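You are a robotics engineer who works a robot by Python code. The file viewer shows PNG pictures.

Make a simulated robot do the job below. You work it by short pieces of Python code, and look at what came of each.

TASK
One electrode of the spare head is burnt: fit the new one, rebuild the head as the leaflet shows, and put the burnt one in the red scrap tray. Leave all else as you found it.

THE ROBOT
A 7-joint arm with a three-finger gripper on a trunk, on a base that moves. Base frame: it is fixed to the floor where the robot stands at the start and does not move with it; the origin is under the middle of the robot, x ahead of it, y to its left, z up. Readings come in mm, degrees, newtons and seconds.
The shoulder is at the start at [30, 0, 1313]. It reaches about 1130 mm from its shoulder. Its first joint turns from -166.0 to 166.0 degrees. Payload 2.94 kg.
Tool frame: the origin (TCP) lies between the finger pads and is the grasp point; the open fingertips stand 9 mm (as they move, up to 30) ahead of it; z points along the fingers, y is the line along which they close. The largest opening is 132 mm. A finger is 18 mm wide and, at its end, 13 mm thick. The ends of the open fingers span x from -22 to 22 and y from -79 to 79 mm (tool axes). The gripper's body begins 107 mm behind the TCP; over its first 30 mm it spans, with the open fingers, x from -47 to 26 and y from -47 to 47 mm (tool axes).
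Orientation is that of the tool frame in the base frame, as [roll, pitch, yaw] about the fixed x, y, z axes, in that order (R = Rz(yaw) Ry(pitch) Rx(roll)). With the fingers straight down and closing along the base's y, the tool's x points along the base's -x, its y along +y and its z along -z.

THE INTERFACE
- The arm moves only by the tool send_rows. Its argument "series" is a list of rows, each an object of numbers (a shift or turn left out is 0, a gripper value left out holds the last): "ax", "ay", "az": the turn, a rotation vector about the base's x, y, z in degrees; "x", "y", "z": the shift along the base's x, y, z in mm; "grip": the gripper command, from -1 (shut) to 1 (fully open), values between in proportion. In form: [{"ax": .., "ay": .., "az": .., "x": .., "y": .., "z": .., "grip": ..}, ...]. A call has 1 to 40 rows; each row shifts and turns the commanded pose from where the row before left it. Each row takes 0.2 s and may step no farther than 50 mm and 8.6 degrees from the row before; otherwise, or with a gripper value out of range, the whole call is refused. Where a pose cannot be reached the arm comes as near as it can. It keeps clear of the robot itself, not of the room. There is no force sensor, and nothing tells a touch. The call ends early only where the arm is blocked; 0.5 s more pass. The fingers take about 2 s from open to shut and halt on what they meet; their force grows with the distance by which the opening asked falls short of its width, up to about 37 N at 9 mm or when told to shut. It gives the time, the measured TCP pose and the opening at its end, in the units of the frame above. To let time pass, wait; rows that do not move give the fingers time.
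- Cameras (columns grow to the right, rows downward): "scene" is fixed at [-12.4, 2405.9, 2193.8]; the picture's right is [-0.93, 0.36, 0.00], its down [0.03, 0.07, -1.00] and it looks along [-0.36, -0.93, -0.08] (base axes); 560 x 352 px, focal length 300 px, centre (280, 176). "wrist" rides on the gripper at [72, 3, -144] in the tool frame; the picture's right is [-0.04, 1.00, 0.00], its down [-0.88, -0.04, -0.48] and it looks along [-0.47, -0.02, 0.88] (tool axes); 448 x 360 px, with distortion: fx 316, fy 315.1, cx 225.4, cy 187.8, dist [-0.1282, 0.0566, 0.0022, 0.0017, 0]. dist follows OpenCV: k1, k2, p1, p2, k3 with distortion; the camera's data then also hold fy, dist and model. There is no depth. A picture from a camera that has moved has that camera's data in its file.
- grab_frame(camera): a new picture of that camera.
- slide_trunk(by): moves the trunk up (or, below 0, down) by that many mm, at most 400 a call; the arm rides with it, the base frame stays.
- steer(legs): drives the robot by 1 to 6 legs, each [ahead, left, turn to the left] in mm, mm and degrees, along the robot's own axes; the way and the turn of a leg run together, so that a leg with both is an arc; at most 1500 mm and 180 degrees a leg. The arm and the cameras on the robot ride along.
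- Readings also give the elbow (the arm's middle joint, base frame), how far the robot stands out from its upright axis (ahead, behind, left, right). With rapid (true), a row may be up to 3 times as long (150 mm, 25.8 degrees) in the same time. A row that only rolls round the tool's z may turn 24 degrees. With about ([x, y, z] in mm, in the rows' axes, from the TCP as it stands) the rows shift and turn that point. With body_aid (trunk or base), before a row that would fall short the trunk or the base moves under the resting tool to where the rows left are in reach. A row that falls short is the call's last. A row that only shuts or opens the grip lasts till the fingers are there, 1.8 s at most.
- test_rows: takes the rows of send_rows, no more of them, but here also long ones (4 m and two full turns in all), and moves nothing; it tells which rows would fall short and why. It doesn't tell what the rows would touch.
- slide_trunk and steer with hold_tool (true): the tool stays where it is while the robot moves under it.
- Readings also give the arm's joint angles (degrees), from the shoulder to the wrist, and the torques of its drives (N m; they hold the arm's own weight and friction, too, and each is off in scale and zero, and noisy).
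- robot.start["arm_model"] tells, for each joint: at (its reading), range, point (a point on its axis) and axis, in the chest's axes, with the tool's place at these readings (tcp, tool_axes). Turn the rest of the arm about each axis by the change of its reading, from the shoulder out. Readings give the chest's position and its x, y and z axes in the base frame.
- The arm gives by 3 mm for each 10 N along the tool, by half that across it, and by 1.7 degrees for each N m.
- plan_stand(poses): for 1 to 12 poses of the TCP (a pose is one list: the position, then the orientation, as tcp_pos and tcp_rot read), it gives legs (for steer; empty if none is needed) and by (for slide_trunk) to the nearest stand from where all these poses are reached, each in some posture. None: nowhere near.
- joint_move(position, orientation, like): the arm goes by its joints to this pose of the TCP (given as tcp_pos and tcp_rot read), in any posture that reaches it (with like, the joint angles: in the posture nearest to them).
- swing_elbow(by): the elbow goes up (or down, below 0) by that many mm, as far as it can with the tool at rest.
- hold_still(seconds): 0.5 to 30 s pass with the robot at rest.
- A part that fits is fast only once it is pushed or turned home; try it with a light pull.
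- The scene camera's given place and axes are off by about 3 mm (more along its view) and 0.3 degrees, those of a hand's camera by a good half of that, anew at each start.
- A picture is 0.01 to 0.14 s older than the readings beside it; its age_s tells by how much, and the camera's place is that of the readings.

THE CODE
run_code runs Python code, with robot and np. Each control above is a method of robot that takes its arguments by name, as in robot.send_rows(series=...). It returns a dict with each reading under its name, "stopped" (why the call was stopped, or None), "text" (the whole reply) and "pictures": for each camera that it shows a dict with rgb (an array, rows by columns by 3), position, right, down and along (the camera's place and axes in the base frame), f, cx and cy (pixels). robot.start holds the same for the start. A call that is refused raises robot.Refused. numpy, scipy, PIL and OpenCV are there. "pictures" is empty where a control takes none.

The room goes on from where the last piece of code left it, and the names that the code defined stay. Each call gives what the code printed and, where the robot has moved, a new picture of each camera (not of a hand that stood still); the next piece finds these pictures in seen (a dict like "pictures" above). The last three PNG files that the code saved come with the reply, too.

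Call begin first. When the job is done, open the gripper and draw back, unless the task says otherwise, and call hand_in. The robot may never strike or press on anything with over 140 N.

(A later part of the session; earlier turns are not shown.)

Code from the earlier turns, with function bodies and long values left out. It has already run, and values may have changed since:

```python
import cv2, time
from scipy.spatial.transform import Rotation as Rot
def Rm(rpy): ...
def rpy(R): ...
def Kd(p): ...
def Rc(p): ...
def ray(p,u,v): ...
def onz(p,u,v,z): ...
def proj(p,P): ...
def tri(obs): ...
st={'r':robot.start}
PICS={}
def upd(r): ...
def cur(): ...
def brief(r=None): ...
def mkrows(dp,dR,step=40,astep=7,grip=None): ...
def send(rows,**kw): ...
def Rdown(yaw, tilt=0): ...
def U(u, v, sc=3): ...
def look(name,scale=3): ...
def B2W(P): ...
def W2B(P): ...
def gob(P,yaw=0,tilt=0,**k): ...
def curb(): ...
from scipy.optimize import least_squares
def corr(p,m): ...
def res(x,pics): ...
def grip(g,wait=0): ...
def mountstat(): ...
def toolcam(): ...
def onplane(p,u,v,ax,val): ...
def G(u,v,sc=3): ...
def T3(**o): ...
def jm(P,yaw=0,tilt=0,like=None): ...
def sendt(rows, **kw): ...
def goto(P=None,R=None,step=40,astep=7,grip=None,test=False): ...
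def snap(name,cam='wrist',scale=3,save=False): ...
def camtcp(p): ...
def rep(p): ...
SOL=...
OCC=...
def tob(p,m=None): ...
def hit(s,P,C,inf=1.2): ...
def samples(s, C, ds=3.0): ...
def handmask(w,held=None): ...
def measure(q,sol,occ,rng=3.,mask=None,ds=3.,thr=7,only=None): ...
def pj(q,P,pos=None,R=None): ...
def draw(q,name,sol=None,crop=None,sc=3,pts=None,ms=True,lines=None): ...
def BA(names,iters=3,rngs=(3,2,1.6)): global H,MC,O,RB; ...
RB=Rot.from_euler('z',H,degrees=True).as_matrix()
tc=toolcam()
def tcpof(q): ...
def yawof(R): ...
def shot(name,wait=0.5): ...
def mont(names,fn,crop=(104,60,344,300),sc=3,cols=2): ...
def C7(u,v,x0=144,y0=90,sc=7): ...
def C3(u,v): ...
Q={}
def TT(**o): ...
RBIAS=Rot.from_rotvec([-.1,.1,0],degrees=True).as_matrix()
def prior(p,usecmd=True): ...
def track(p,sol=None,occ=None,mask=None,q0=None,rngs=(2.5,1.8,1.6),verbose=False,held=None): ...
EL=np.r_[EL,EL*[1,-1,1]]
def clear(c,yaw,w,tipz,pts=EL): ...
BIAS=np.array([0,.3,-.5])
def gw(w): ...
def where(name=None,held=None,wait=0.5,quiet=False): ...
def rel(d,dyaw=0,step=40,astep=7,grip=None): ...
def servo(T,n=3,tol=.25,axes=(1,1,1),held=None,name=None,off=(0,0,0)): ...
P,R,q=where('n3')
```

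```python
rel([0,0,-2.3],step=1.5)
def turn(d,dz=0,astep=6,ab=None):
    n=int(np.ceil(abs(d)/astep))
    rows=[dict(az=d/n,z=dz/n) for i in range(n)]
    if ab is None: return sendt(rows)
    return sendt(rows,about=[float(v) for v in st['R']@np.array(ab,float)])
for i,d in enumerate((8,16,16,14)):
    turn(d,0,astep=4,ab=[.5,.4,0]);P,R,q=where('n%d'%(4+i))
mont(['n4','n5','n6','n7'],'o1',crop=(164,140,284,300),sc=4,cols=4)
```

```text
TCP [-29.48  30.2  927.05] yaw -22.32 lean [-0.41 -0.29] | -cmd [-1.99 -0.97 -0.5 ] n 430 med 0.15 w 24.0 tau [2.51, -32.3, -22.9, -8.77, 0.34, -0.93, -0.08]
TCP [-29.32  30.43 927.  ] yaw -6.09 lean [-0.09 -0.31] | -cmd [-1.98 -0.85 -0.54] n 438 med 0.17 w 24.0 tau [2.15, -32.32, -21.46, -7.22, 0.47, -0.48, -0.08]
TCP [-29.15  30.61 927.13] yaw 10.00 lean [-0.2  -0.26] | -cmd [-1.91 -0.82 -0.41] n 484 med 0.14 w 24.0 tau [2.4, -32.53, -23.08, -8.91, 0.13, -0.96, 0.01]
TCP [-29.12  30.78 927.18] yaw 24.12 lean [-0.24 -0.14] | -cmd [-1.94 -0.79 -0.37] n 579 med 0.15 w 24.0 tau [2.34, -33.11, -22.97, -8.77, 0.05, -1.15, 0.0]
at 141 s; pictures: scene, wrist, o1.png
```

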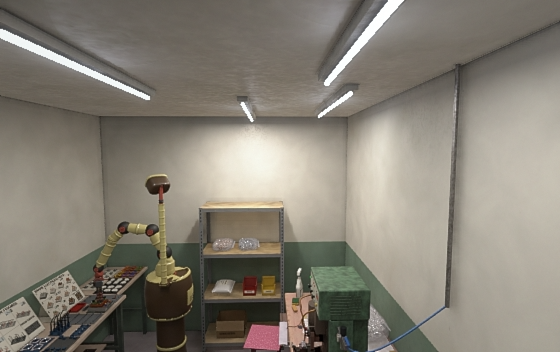

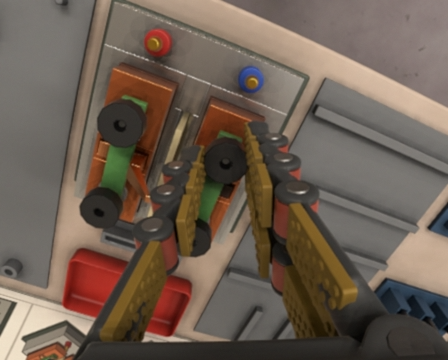

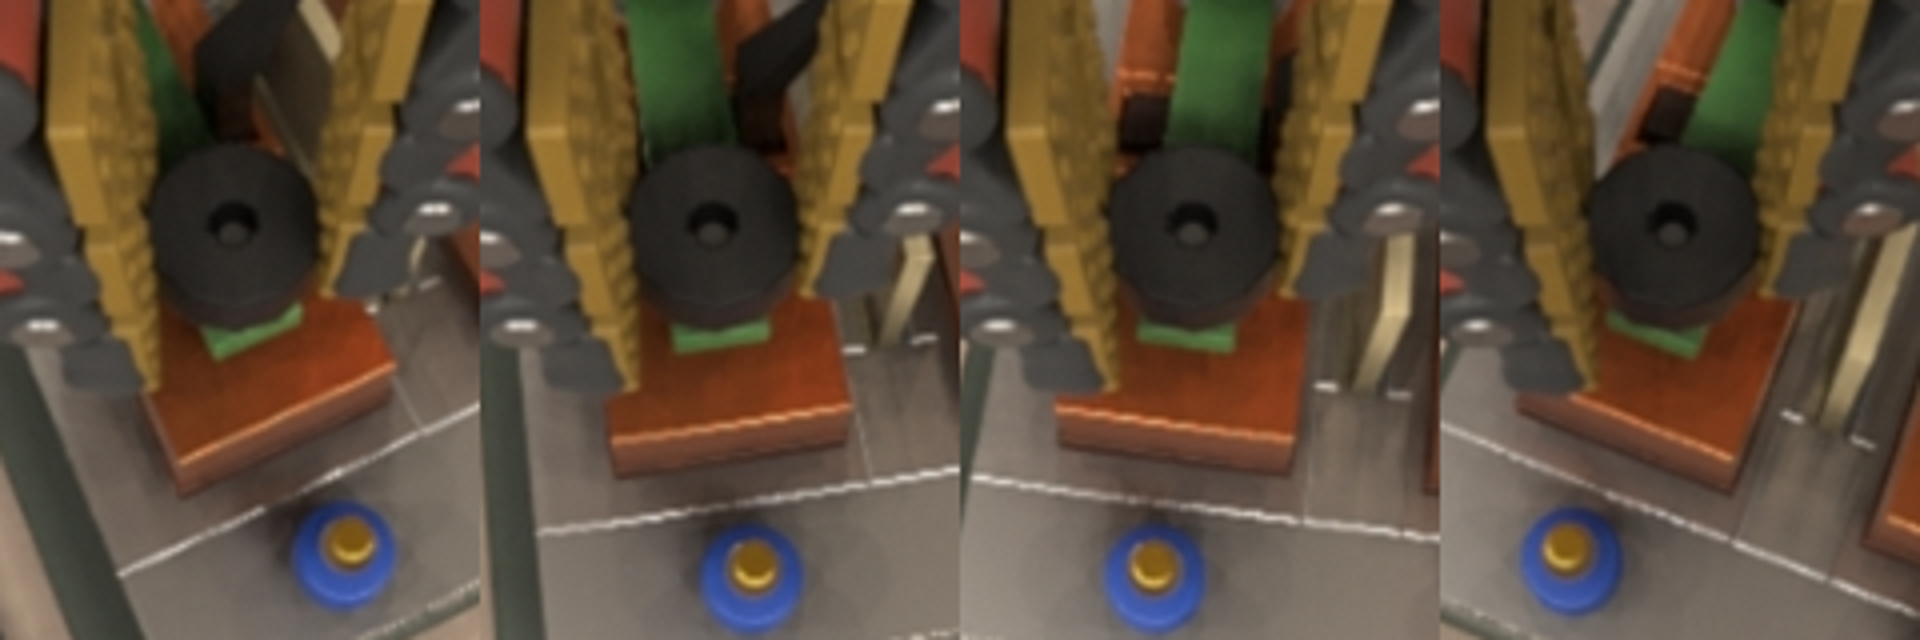

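```python
rel([0,0,2.5],step=1.5);P,R,q=where('n8')
```

```text
TCP [-29.18  30.78 927.16] yaw 24.10 lean [-0.18 -0.17] | -cmd [-2.   -0.8  -2.88] n 580 med 0.14 w 24.0 tau [2.13, -35.8, -23.62, -7.87, 0.26, -0.17, 0.04]
at 143 s; pictures: scene, wrist
```

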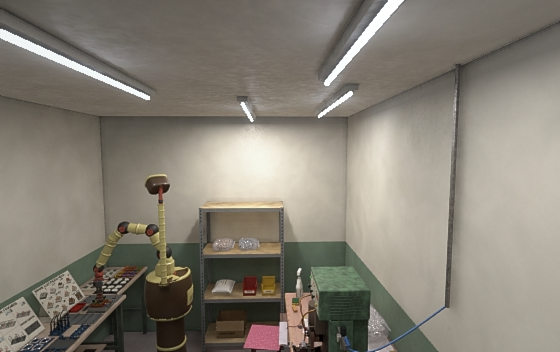

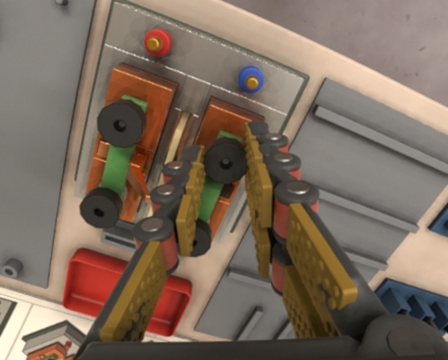

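```python
NUT={k:list(SOL[k]) for k in('nFL','nBL','nFR','nBR')}
OCC['nFL']=SOL.pop('nFL');OCC['nFL'][5]+=2
def fitcyl(q,c,free=(0,0,1),mask=None,occ=None,rngs=(3,2,1.5)):
    # shifts the cylinder c (bench or tool frame, as q) along the free axes to fit the edges
    c=list(c);free=np.array(free,float);free=np.eye(3)[free>0] if free.ndim==1 else free
    if mask is None:
        mask=np.zeros((360,448),np.uint8)
    for rng in rngs:
        ms=measure(q,{'c':c},occ or {},rng,mask,ds=1.5,thr=4)
        if len(ms)<8:return c,len(ms),9
        P=np.array([m[1]@np.array(c[1:],float) for m in ms]);uv=np.array([m[2] for m in ms]);nn=np.array([m[3] for m in ms]);w=np.array([m[4] for m in ms])
        s_=least_squares(lambda x:((pj(q,P+x@free)-uv)*nn).sum(1)*w/.4,np.zeros(len(free)),loss='cauchy');d=s_.x@free
        c[1]+=d[0];c[2]+=d[1];c[4]+=d[2];c[5]+=d[2]
    return [c[0]]+[round(float(v),2) for v in c[1:]],len(ms),round(float(np.median(abs(s_.fun))*.4),2)
for n in('n1','n2','n7'):print(fitcyl(track(PICS[n]),NUT['nFL']))
rel([0,0,-2.5],step=1.5)
TOT={'nFL':54}
def stroke_off(k,pitch=1.0,tag='s'):
    grip(gw(32));turn(-60,0,astep=12);grip(gw(15));P0,R,q=where(tag+'0',quiet=True)
    turn(60,pitch/6,astep=6,ab=[.5,.4,0]);TOT[k]+=60
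    P1,R,q=where(tag+'1',quiet=True)
    rel([0,0,2.5],step=1.5);P2,R,q=where(tag+'2',quiet=True)
    c=fitcyl(q,NUT[k]);NUT[k]=c[0]
    print(TOT[k],'z %.2f %.2f %.2f'%(P0[2],P1[2],P2[2]),P1[:2],'cmd z %.2f'%(W2B(st['P'])[2]-2.5),'nut',c,'w',q['w'],'tau7',PICS[tag+'1']['tau'][6])
    if P2[2]-P1[2]>1.2:return True
    rel([0,0,-2.5],step=1.5);return False
for i in range(4):
    if stroke_off('nFL'):break
```

```text
(['cyl', -29.99, 31.04, 12.62, 896.9, 907.19], 82, 0.31)
(['cyl', -29.99, 31.04, 12.62, 897.34, 907.63], 77, 0.23)
(['cyl', -29.99, 31.04, 12.62, 897.05, 907.34], 81, 0.26)
114 z 926.87 927.23 927.25 [-28.94  30.67] cmd z 927.71 nut (['cyl', -29.99, 31.04, 12.62, 897.25, 907.54], 80, 0.3) w 24.4 tau7 0.02
174 z 926.23 926.57 926.57 [-29.45  30.73] cmd z 927.88 nut (['cyl', -29.99, 31.04, 12.62, 897.53, 907.82], 77, 0.3) w 24.2 tau7 -0.08
234 z 926.91 927.12 927.13 [-29.25  31.23] cmd z 928.05 nut (['cyl', -29.99, 31.04, 12.62, 897.39, 907.68], 79, 0.27) w 24.1 tau7 -0.03
294 z 926.20 926.01 925.97 [-29.4   30.41] cmd z 928.21 nut (['cyl', -29.99, 31.04, 12.62, 897.71, 908.0], 82, 0.32) w 24.4 tau7 0.07
at 177 s; pictures: scene, wrist
```

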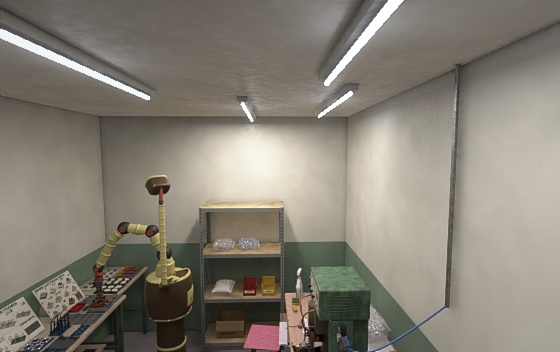

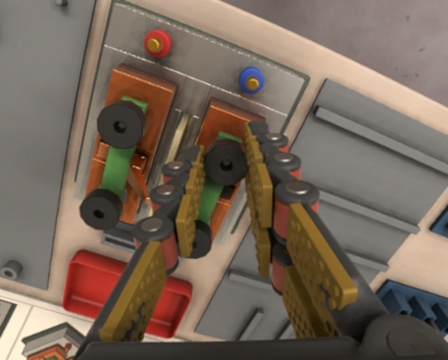

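```python
brief();print(st['r']['text'])
YR={'nFL':(-36,24),'nBL':(-24,36)}
def stroke_off(k,pitch=1.0,tag='s'):
    c=NUT[k];rise=TOT[k]/360*pitch
    grip(gw(32));turn(-60,0,astep=12)
    T=np.array([c[1],c[2],927.0+rise])
    for i in range(3):
        P,R,q=where(quiet=True);e=T-(P+R@np.array([0,.4,0]))
        if np.abs(e).max()<.6:break
        rel(np.clip(e,-2,2))
    grip(gw(15));P0,R,q=where(tag+'0',quiet=True)
    ab=R.T@(np.array([c[1],c[2],P0[2]])-P0)
    turn(60,pitch/6,astep=6,ab=ab);TOT[k]+=60
    P1,R,q=where(tag+'1',quiet=True)
    rel([0,0,2.5],step=1.5);P2,R,q=where(tag+'2',quiet=True)
    c=fitcyl(q,NUT[k]);NUT[k]=c[0]
    print(TOT[k],'z %.2f %.2f %.2f'%(P0[2],P1[2],P2[2]),P1[:2],'cmd',W2B(st['P'])-[0,0,2.5],'nut top',c[0][5],'w',q['w'],'tau7',PICS[tag+'1']['tau'][6])
    if P2[2]-P1[2]>1.2:return True
    rel([0,0,-2.5],step=1.5);return False
for i in range(6):
    if stroke_off('nFL'):break
brief()
mont(['n2','s0','s1','s2'],'o1',crop=(164,140,284,300),sc=4,cols=4)
```

```text
t 177.4 pos [556.0, -484.0, 928.2] rot [-180.0, -0.6, -174.9] grip 24.4 stopped None
   q [-4.1, 25.9, 44.3, 81.5, -0.4, 28.4, -20.2] tau [0.05, -33.31, -23.53, -9.15, 0.87, -1.11, -0.02]
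time: 177.4
tcp_pos: [556.0, -484.0, 928.2]
tcp_rot: [-180.0, -0.6, -174.9]
grip_width: 24.4
joint angles: [-4.1, 25.9, 44.3, 81.5, -0.4, 28.4, -20.2]
joint torques: [0.05, -33.31, -23.53, -9.15, 0.87, -1.11, -0.02]
elbow: [327.0, -417.7, 1544.2]
joints allow a turn about the tool's z of: [190.0, -150.0]
trunk travel left (down, up): [-370.0, 170.0]
robot x, y, heading: [-12.9, -323.2, -19.8]
stands out: [644.0, 280.0, 270.0, 270.0]
chest position: [-3.5, -324.5, 1303.5]
chest axes: [[0.9417, -0.3364, -0.0052], [0.3364, 0.9417, -0.0001], [0.0049, -0.0016, 1.0]]
354 z 927.54 927.91 927.89 [-29.52  30.55] cmd [-27.84  31.67 928.73] nut top 908.33 w 24.3 tau7 -0.03
414 z 927.84 928.22 928.22 [-30.05  30.81] cmd [-28.22  31.02 929.54] nut top 908.27 w 24.0 tau7 -0.02
474 z 927.27 927.61 927.57 [-29.23  30.53] cmd [-27.35  31.55 929.7 ] nut top 908.5 w 24.1 tau7 0.0
534 z 928.61 928.78 928.80 [-29.62  30.6 ] cmd [-27.57  30.55 930.3 ] nut top 908.76 w 24.5 tau7 0.06
594 z 928.46 928.91 928.86 [-29.89  31.02] cmd [-28.53  30.74 930.51] nut top 908.73 w 23.7 tau7 0.07
654 z 928.36 925.92 926.01 [-29.38  30.97] cmd [-27.12  31.34 930.3 ] nut top 907.74 w 24.2 tau7 0.05
t 243.2 pos [556.0, -482.8, 929.4] rot [-179.7, -0.2, -175.2] grip 24.2 stopped None
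   q [-4.0, 25.4, 42.5, 83.8, -0.5, 27.9, -19.9] tau [1.56, -30.16, -20.24, -6.42, 0.75, -0.2, -0.02]
at 243 s; pictures: scene, wrist, o1.png
```

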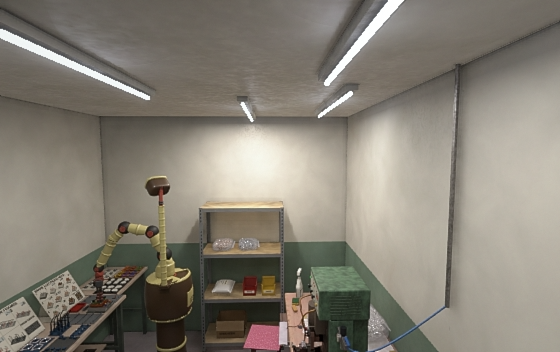

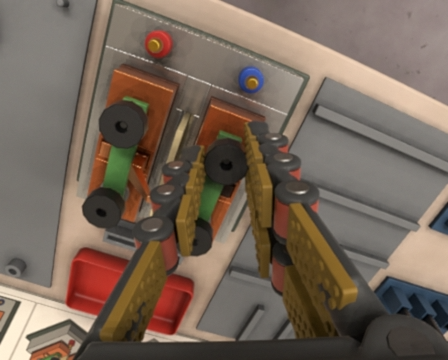

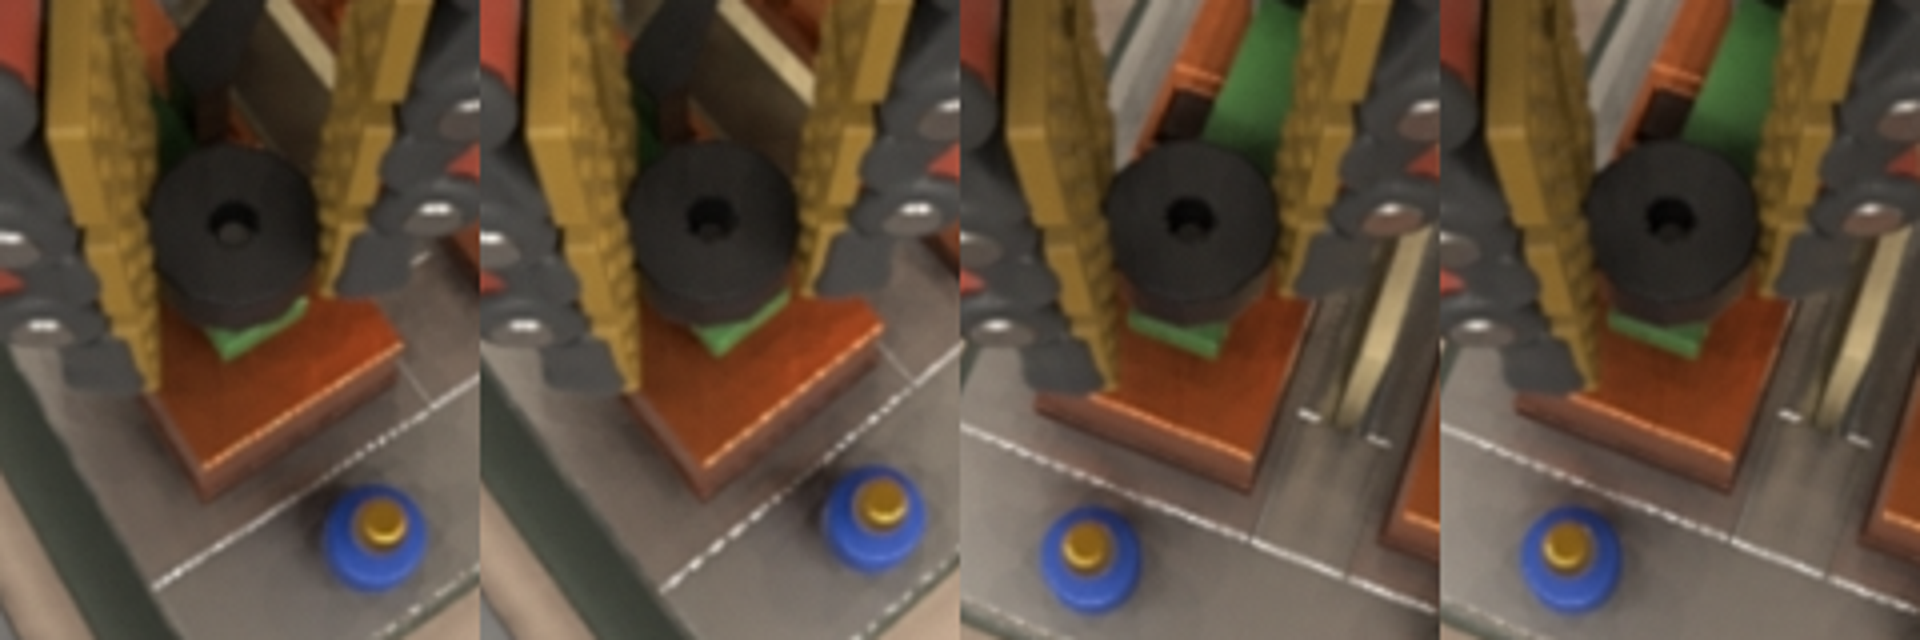

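```python
for n in('s0','s1','s2'):
    p=PICS[n];print(n,'read',W2B(p['tcp']),'cam',tcpof(tob(p))[0],'cmd',W2B(p['cP']))
    for rngs in((2.5,1.8,1.6),(4,3,2,1.6)):
        q=track(p,rngs=rngs,verbose=True);print(tcpof(q)[0],yawof(tcpof(q)[1]))
q=track(PICS['s1']);draw(q,'o1')
```

```text
s0 read [-29.07  28.69 928.08] cam [-30.09  31.18 928.18] cmd [-27.76  31.29 930.13]
track n 385 med 0.12 dx [-1.17 -0.47  0.24 -0.   -0.05 -0.05]
[-30.27  30.46 928.36] (np.float64(-36.08606303749614), array([-0.38, -0.2 ]))
track n 386 med 0.12 dx [-1.17 -0.47  0.24 -0.   -0.05 -0.05]
[-30.27  30.46 928.36] (np.float64(-36.08583487643218), array([-0.38, -0.2 ]))
s1 read [-28.89  29.7  927.78] cam [-29.06  31.38 927.06] cmd [-27.12  31.34 930.3 ]
track n 433 med 0.24 dx [-0.4  -0.73  0.79  0.07  0.05  0.07]
[-29.38  30.97 925.92] (np.float64(23.79274371492112), array([-0.03, -0.15]))
track n 559 med 0.13 dx [-0.51 -0.17 -1.89 -0.   -0.09  0.03]
[-29.76  30.29 928.65] (np.float64(23.757590349722395), array([ 0.09, -0.25]))
s2 read [-28.89  29.7  927.78] cam [-29.02  31.35 927.13] cmd [-27.12  31.34 932.8 ]
track n 432 med 0.25 dx [-0.4  -0.78  0.75  0.07  0.06  0.07]
[-29.4   30.97 926.01] (np.float64(23.703061447104044), array([-0.04, -0.19]))
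track n 561 med 0.13 dx [-0.46 -0.22 -1.87 -0.   -0.08  0.03]
[-29.77  30.32 928.67] (np.float64(23.668969714359534), array([ 0.08, -0.3 ]))
at 243 s; pictures: o1.png
```

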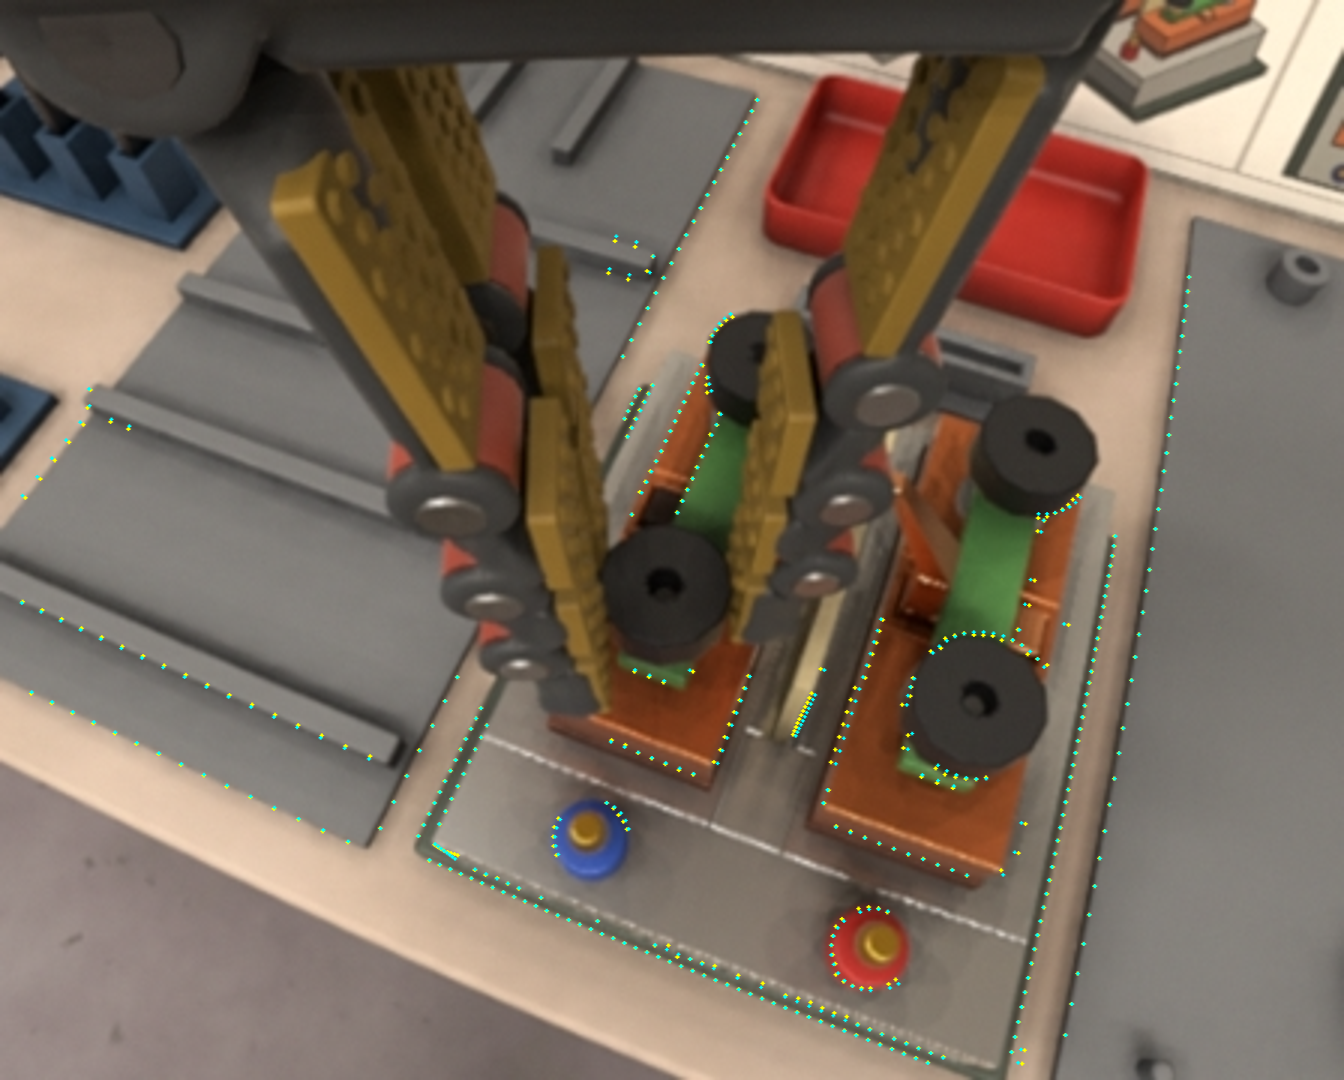

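```python
def prior(p):
    q=tob(p)
    if 'tcp' in p:
        P,R=tcpof(q);d=W2B(p['tcp'])+BIAS-P
        if np.linalg.norm(d)<5: q['position']=q['position']+.33*d
    return q
def track1(q0,x,sol,occ,mask,rngs):
    q=corr(q0,x)
    for rng in rngs:
        ms=measure(q,sol,occ,rng,mask)
        P=np.array([m[1]@np.array(sol[m[0]][1:],float) for m in ms]);uv=np.array([m[2] for m in ms]);nn=np.array([m[3] for m in ms]);w=np.array([m[4] for m in ms])
        fr=lambda q:((pj(q,P)-uv)*nn).sum(1)
        for it in range(6):
            q=corr(q0,x);r=fr(q);J=np.stack([(fr(corr(q0,x+e*.01))-r)/.01 for e in np.eye(6)],1)
            W_=w/.7/np.sqrt(1+(r/(.4 if rng<2.6 else .9))**2);sg=np.repeat([.6,.08],3)
            Hs=(J*W_[:,None]).T@(J*W_[:,None])+np.diag(1/sg**2)
            x=x-np.linalg.solve(Hs,(J*W_[:,None]).T@(r*W_)+x/sg**2)
        q=corr(q0,x)
    q['n']=len(ms);q['rms']=float(np.median(abs(r)));q['ms']=ms;q['dx']=x;q['score']=float((w*np.exp(-.5*(r/.4)**2)).sum()-.5*((x/sg)**2).sum())
    return q
def track(p,sol=None,occ=None,mask=None,q0=None,verbose=False,held=None):
    sol=SOL if sol is None else sol;occ=OCC if occ is None else occ
    q0=q0 or prior(p)
    if mask is None: mask=handmask(p.get('w',132),held)
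    c=[track1(q0,np.array([0,0,dz,0,0,0.]),sol,occ,mask,rn) for dz,rn in((0,(4,2.5,1.6)),(-1.3,(2.5,1.8,1.6)),(1.3,(2.5,1.8,1.6)))]
    q=max(c,key=lambda q:q['score'])
    if verbose:print('track n',q['n'],'med',round(q['rms'],2),'dx',q['dx'],[round(a['score']) for a in c])
    return q
t0=time.time();print(tcpof(track(PICS['s1'],verbose=True))[0],time.time()-t0)
for i in range(8):
    if stroke_off('nFL'):break
brief()
mont(['n2','s0','s1','s2'],'o1',crop=(164,140,284,300),sc=4,cols=4)
```

```text
track n 558 med 0.13 dx [-0.11 -0.12 -1.79 -0.01 -0.08  0.03] [436, 436, 257]
[-29.76  30.28 928.66] 1.0148847103118896
714 z 929.03 929.38 929.42 [-29.8   30.32] cmd [-27.16  31.51 931.12] nut top 909.21 w 24.1 tau7 -0.03
774 z 929.00 929.30 929.33 [-29.69  31.1 ] cmd [-27.19  31.89 931.29] nut top 909.23 w 23.8 tau7 0.01
834 z 929.27 929.73 929.74 [-30.13  30.18] cmd [-27.54  30.93 932.14] nut top 909.56 w 24.2 tau7 0.05
894 z 929.46 929.80 929.81 [-29.32  30.79] cmd [-27.02  31.57 932.3 ] nut top 909.35 w 24.4 tau7 0.05
954 z 929.86 930.23 930.26 [-29.03  31.44] cmd [-26.84  32.55 933.13] nut top 909.63 w 23.7 tau7 0.01
1014 z 929.76 930.08 930.09 [-29.82  30.27] cmd [-27.47  31.45 932.5 ] nut top 909.92 w 23.9 tau7 0.03
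1074 z 929.44 929.76 929.75 [-29.4   30.39] cmd [-27.94  31.58 933.05] nut top 910.1 w 24.2 tau7 -0.04
1134 z 930.03 930.42 930.47 [-30.09  31.01] cmd [-27.92  31.49 933.22] nut top 910.04 w 23.9 tau7 0.09
t 321.7 pos [554.5, -481.0, 931.7] rot [-179.9, -0.3, -175.1] grip 23.9 stopped None
   q [-4.1, 26.3, 40.8, 84.8, -0.3, 28.2, -20.1] tau [2.19, -30.55, -20.61, -6.96, 0.3, -0.35, 0.02]
at 322 s; pictures: scene, wrist, o1.png
```

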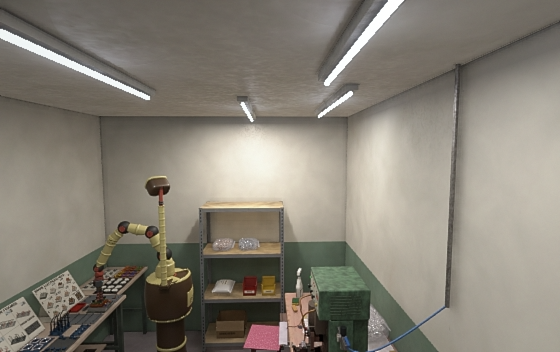

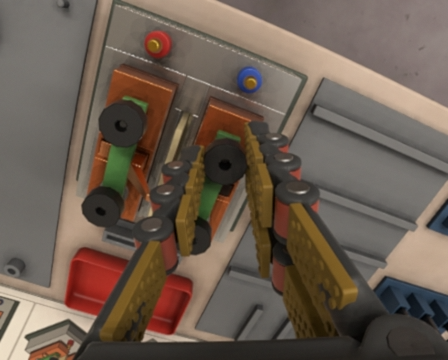

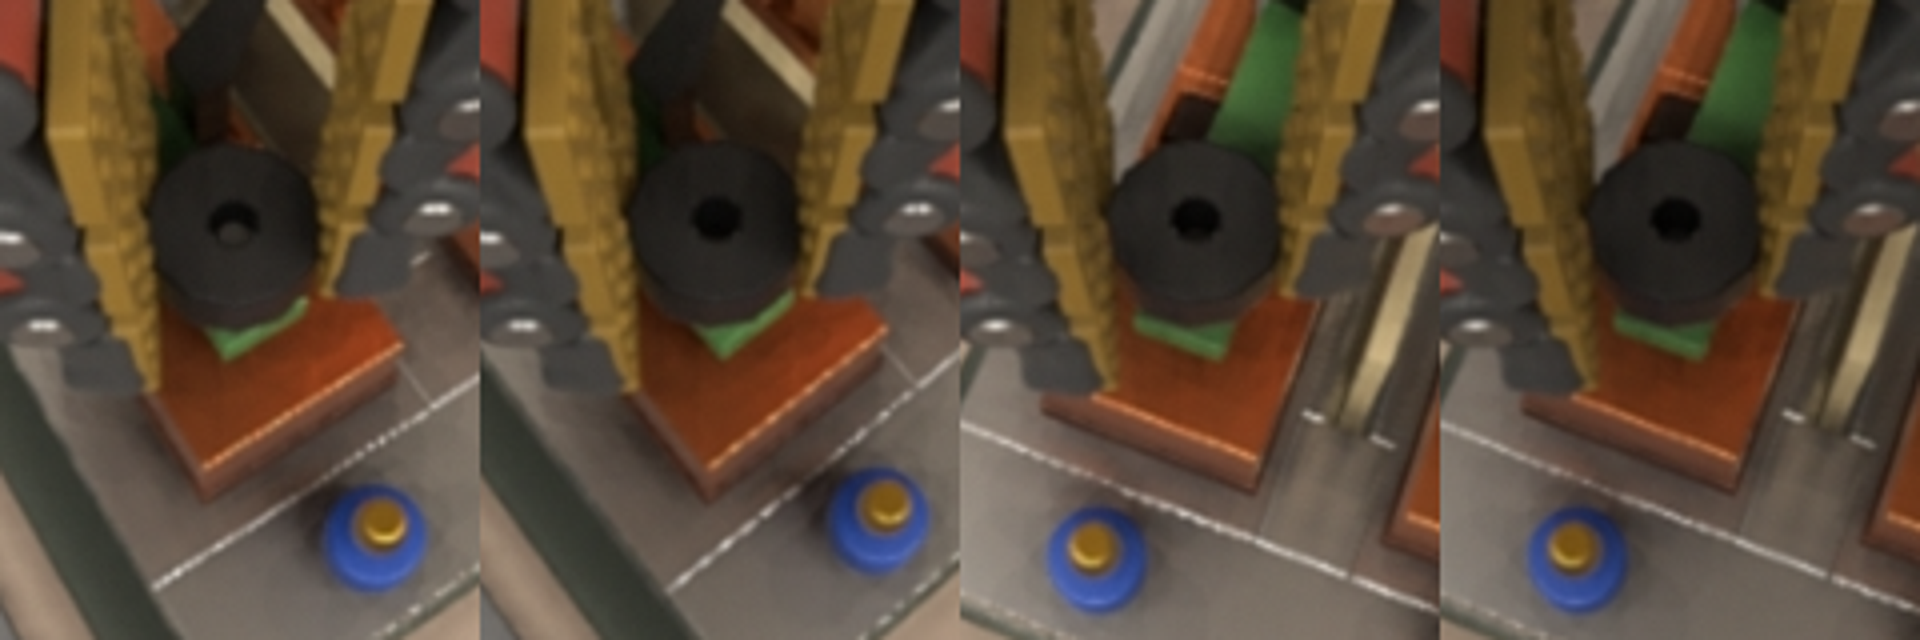

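```python
for n in('s0','s1','s2'):print(PICS[n]['tau'])
t0=time.time()
for i in range(8):
    if stroke_off('nFL'):print('FREE');break
brief();print(time.time()-t0)
for n in('s0','s1','s2'):print(PICS[n]['tau'])
mont(['n2','s0','s1','s2'],'o1',crop=(164,140,284,300),sc=4,cols=4)
```

```text
[2.43, -31.48, -20.19, -6.32, 0.29, -0.12, 0.0]
[2.46, -30.17, -19.93, -6.32, 0.26, -0.38, 0.09]
[2.16, -33.6, -21.91, -7.18, 0.32, -0.09, 0.01]
1194 z 930.00 930.36 930.39 [-29.8   30.27] cmd [-27.35  31.08 934.1 ] nut top 910.44 w 24.1 tau7 0.04
1254 z 929.96 930.26 930.26 [-30.36  29.92] cmd [-28.07  30.55 934.17] nut top 910.83 w 24.6 tau7 0.04
1314 z 929.66 930.01 930.03 [-29.97  31.09] cmd [-27.91  32.08 934.51] nut top 910.67 w 23.9 tau7 -0.01
1374 z 930.53 930.88 930.88 [-29.89  30.29] cmd [-27.35  32.01 934.68] nut top 910.95 w 24.3 tau7 -0.03
1434 z 930.91 931.27 931.32 [-29.4   30.49] cmd [-26.81  32.33 934.84] nut top 911.04 w 24.4 tau7 -0.04
1494 z 930.83 931.18 933.30 [-30.21  30.84] cmd [-28.24  31.59 935.19] nut top 912.31 w 24.0 tau7 0.01
FREE
t 383.6 pos [553.7, -481.7, 936.6] rot [-179.7, 0.0, -175.2] grip 24.0 stopped None
   q [-4.1, 25.9, 40.4, 85.5, -0.5, 27.7, -19.9] tau [1.97, -31.23, -20.64, -6.73, 0.34, -0.21, 0.02]
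112.69759225845337
[2.8, -31.26, -20.02, -6.01, 0.09, 0.08, -0.01]
[2.09, -30.27, -20.08, -6.6, 0.37, -0.32, 0.01]
[1.97, -31.23, -20.64, -6.73, 0.34, -0.21, 0.02]
at 384 s; pictures: scene, wrist, o1.png
```

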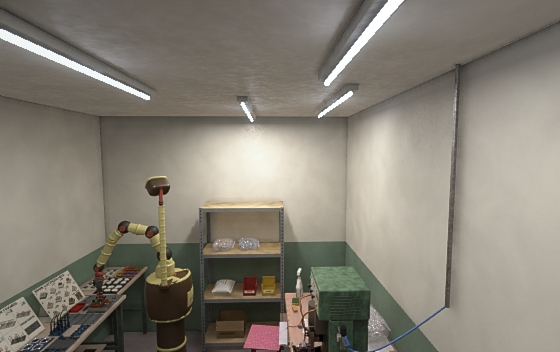

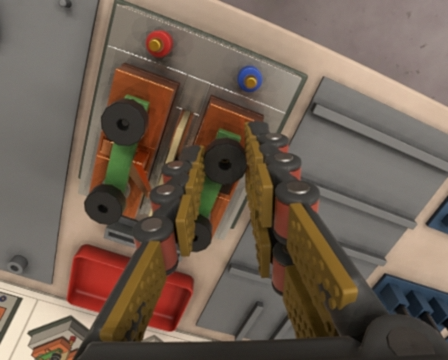

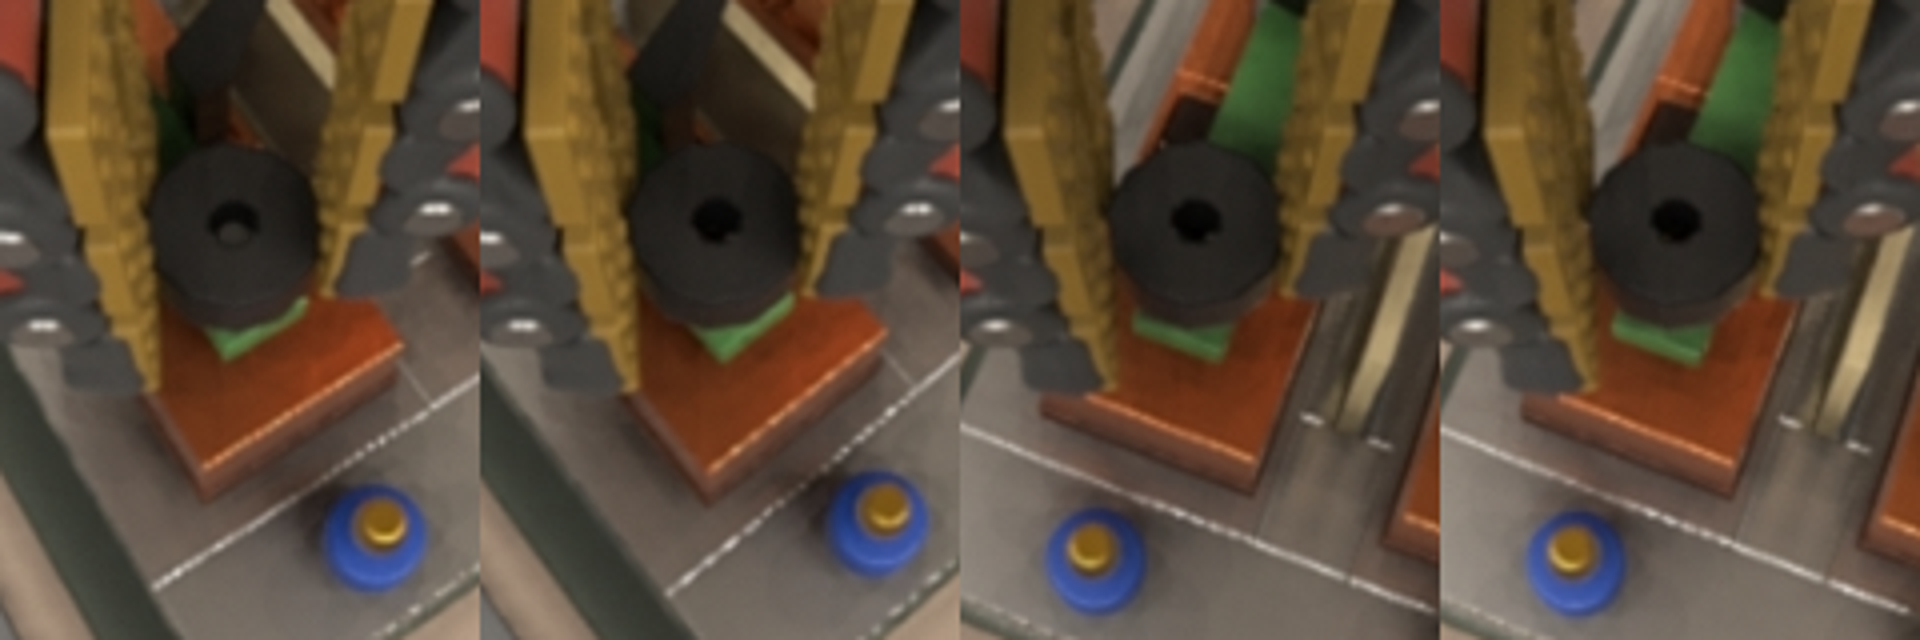

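```python
rel([0,0,7],step=2);P,R,q=where('m0')
rel([0,0,9],step=2);P,R,q=where('m1')
rel([0,0,25],step=10);P,R,q=where('m2')
def tview(p):
    q=toolcam();q['rgb']=p['rgb'];q['w']=p['w']
    F=np.diag([1.,-1,-1]) # tool frame flipped so that z is up
    q['position']=F@q['position']
    for k in('right','down','along'):q[k]=F@q[k]
    return q
FLIP=np.array([1.,-1,-1])
for n in('s1','m0','m1','m2'):
    print(n,fitcyl(tview(PICS[n]),['cyl',0,0,12.62,-30.1,-19.8],(1,1,0)),fitcyl(tview(PICS[n]),['cyl',0,0,12.62,-30.1,-19.8],(1,1,1)))
mont(['s1','m0','m1','m2'],'o1',crop=(164,140,284,300),sc=4,cols=4)
look('m2')
```

```text
TCP [-30.54  30.83 941.  ] yaw 23.75 lean [ 0.17 -0.29] | -cmd [-2.3  -0.76 -3.69] n 552 med 0.15 w 15.1 tau [2.53, -30.42, -20.28, -6.66, 0.34, -0.42, -0.03]
TCP [-30.18  31.33 949.6 ] yaw 23.74 lean [ 0.14 -0.32] | -cmd [-1.94 -0.26 -4.09] n 573 med 0.14 w 15.1 tau [2.11, -31.23, -20.54, -6.61, 0.31, -0.26, 0.01]
TCP [-30.64  30.68 975.49] yaw 23.74 lean [ 0.2  -0.33] | -cmd [-2.4  -0.91 -3.2 ] n 627 med 0.16 w 15.1 tau [1.95, -29.95, -20.85, -7.39, 0.33, -0.19, 0.01]
s1 (['cyl', 0.3, -0.21, 12.62, -30.1, -19.8], 79, 0.29) (['cyl', 0.43, -0.18, 12.62, -29.76, -19.46], 79, 0.28)
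m0 (['cyl', 0.06, -0.88, 12.62, -30.1, -19.8], 55, 0.26) (['cyl', -0.82, -0.62, 12.62, -32.27, -21.97], 58, 0.2)
m1 (['cyl', 0.57, -0.6, 12.62, -30.1, -19.8], 48, 0.33) (['cyl', -0.79, -0.57, 12.62, -33.21, -22.91], 51, 0.4)
m2 (['cyl', 0.26, -0.95, 12.62, -30.1, -19.8], 44, 0.27) (['cyl', -2.4, -0.42, 12.62, -37.01, -26.71], 51, 0.3)
at 389 s; pictures: scene, wrist, o1.png, m2.png
```

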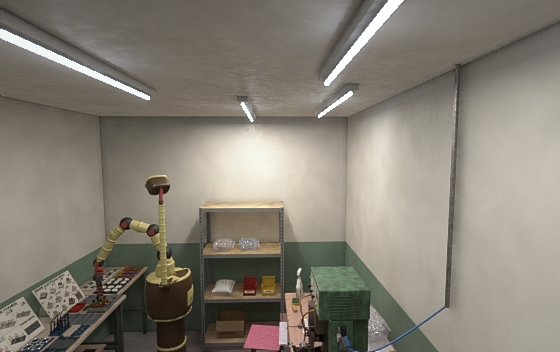

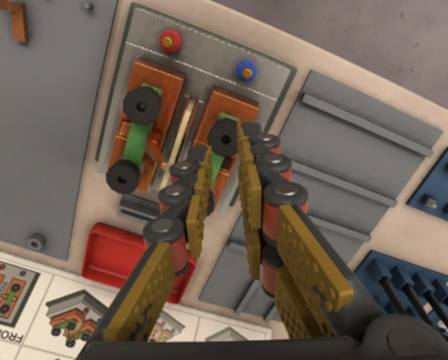

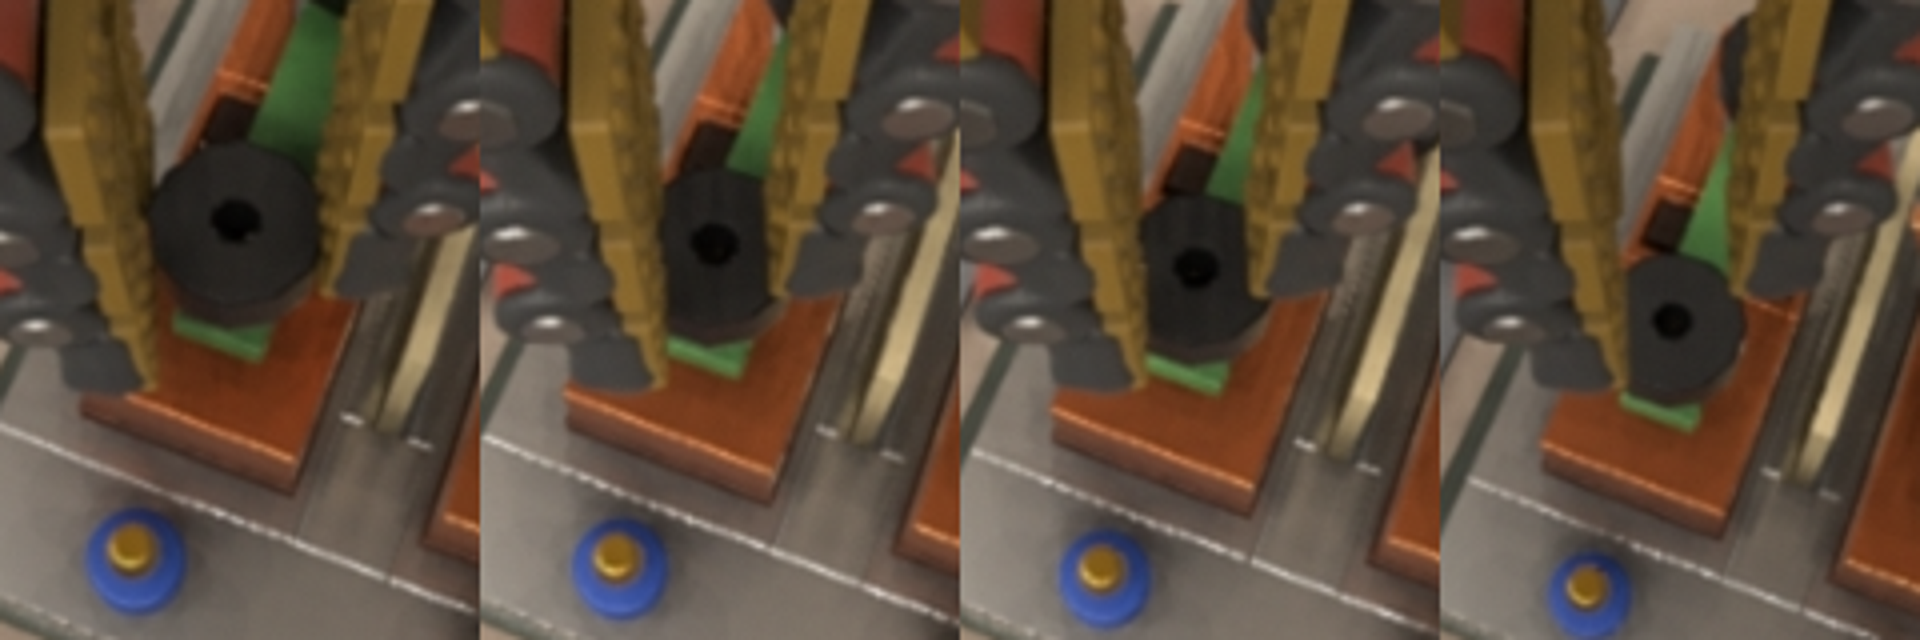

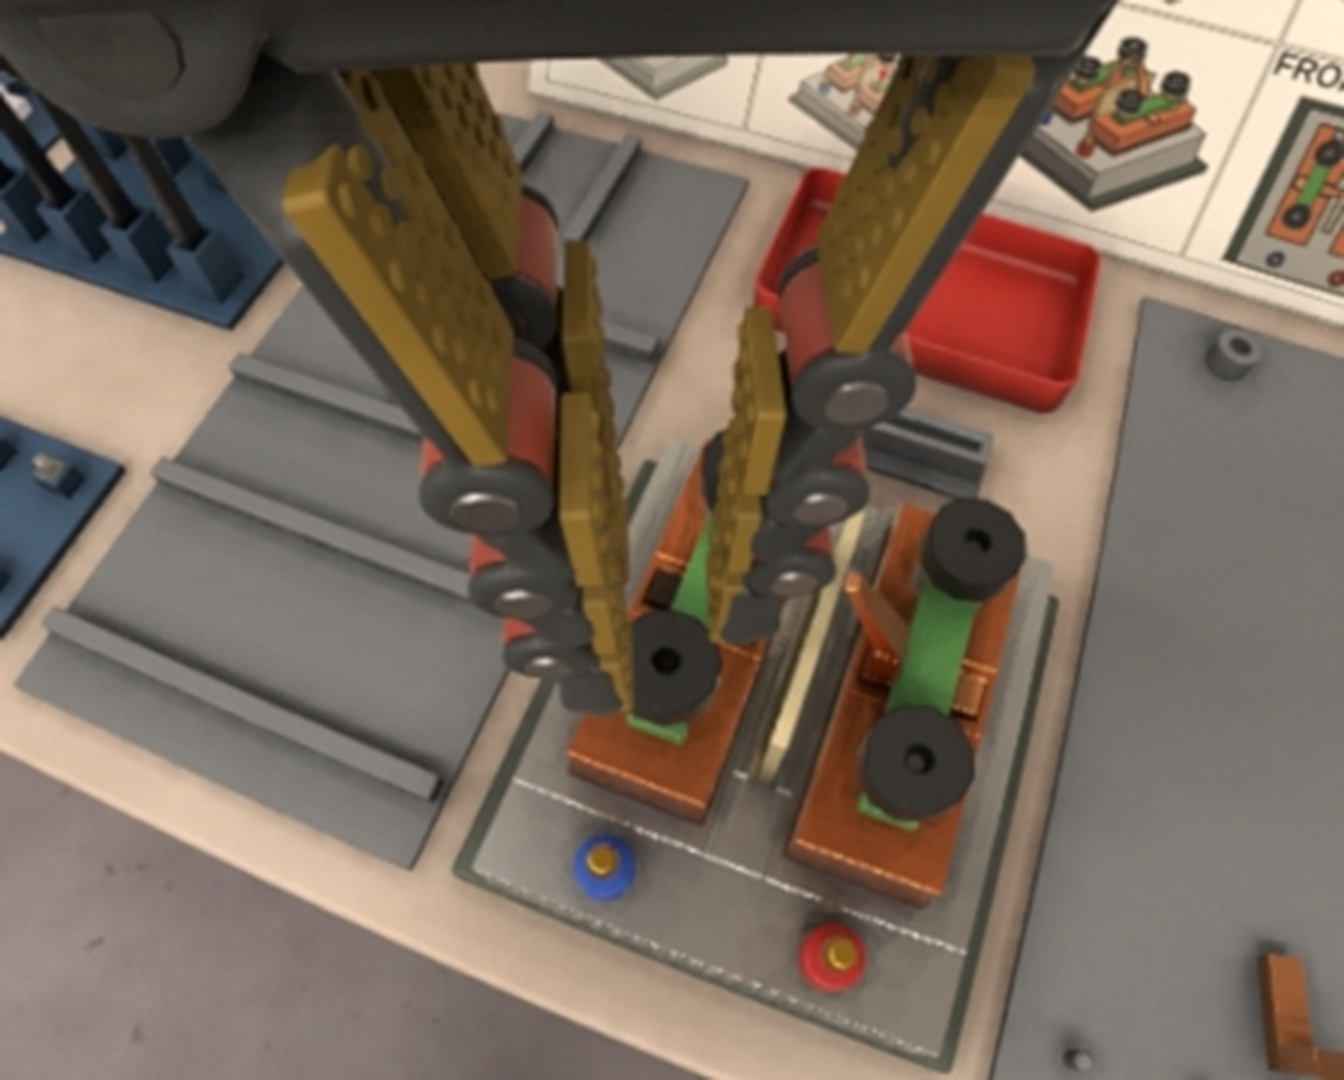

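```python
for n in('s1','s2','m0','m1','m2'):
    q=track(PICS[n]);print(n,tcpof(q)[0],fitcyl(q,['cyl',-30,31,12.62,901,911.3],mask=handmask(PICS[n]['w'])))
grip(1)
def gotrue(P,yaw=0,tilt=0,**k):
    return gob(np.array(P,float)-st.get('off',np.zeros(3)),yaw,tilt,**k)
gob([-20,60,980],-60,0)
gob([-10,85,925],-85,35);P,R,q=where('v0');print(fitcyl(q,['cyl',-30,31,12.62,901,911.3],(1,0,1)),fitcyl(q,NUT['nBL'],(1,0,1)))
gob([-20,60,980],-60,0)
mont(['v0'],'o1',crop=(144,110,324,230),sc=8,cols=1)
```

```text
s1 [-30.21  30.84 931.18] (['cyl', -30.0, 31.0, 12.62, 899.78, 910.08], 37, 0.25)
s2 [-30.2   30.77 933.3 ] (['cyl', -30.0, 31.0, 12.62, 902.15, 912.45], 37, 0.23)
m0 [-30.54  30.83 941.  ] (['cyl', -30.0, 31.0, 12.62, 900.92, 911.22], 20, 0.2)
m1 [-30.18  31.33 949.6 ] (['cyl', -30.0, 31.0, 12.62, 900.85, 911.15], 26, 0.24)
m2 [-30.64  30.68 975.49] (['cyl', -30.0, 31.0, 12.62, 901.31, 911.61], 29, 0.19)
TCP [-11.15  84.89 919.82] yaw -85.12 lean [  2.78 -32.72] | -cmd [-1.15 -0.11 -5.18] n 464 med 0.19 w 132.2 tau [2.11, -34.12, -21.2, -6.98, -0.3, 0.79, 0.05]
(['cyl', -30.07, 31.0, 12.62, 901.01, 911.31], 83, 0.22) (['cyl', 29.98, 30.97, 12.64, 896.98, 907.27], 84, 0.2)
at 399 s; pictures: scene, wrist, o1.png
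```

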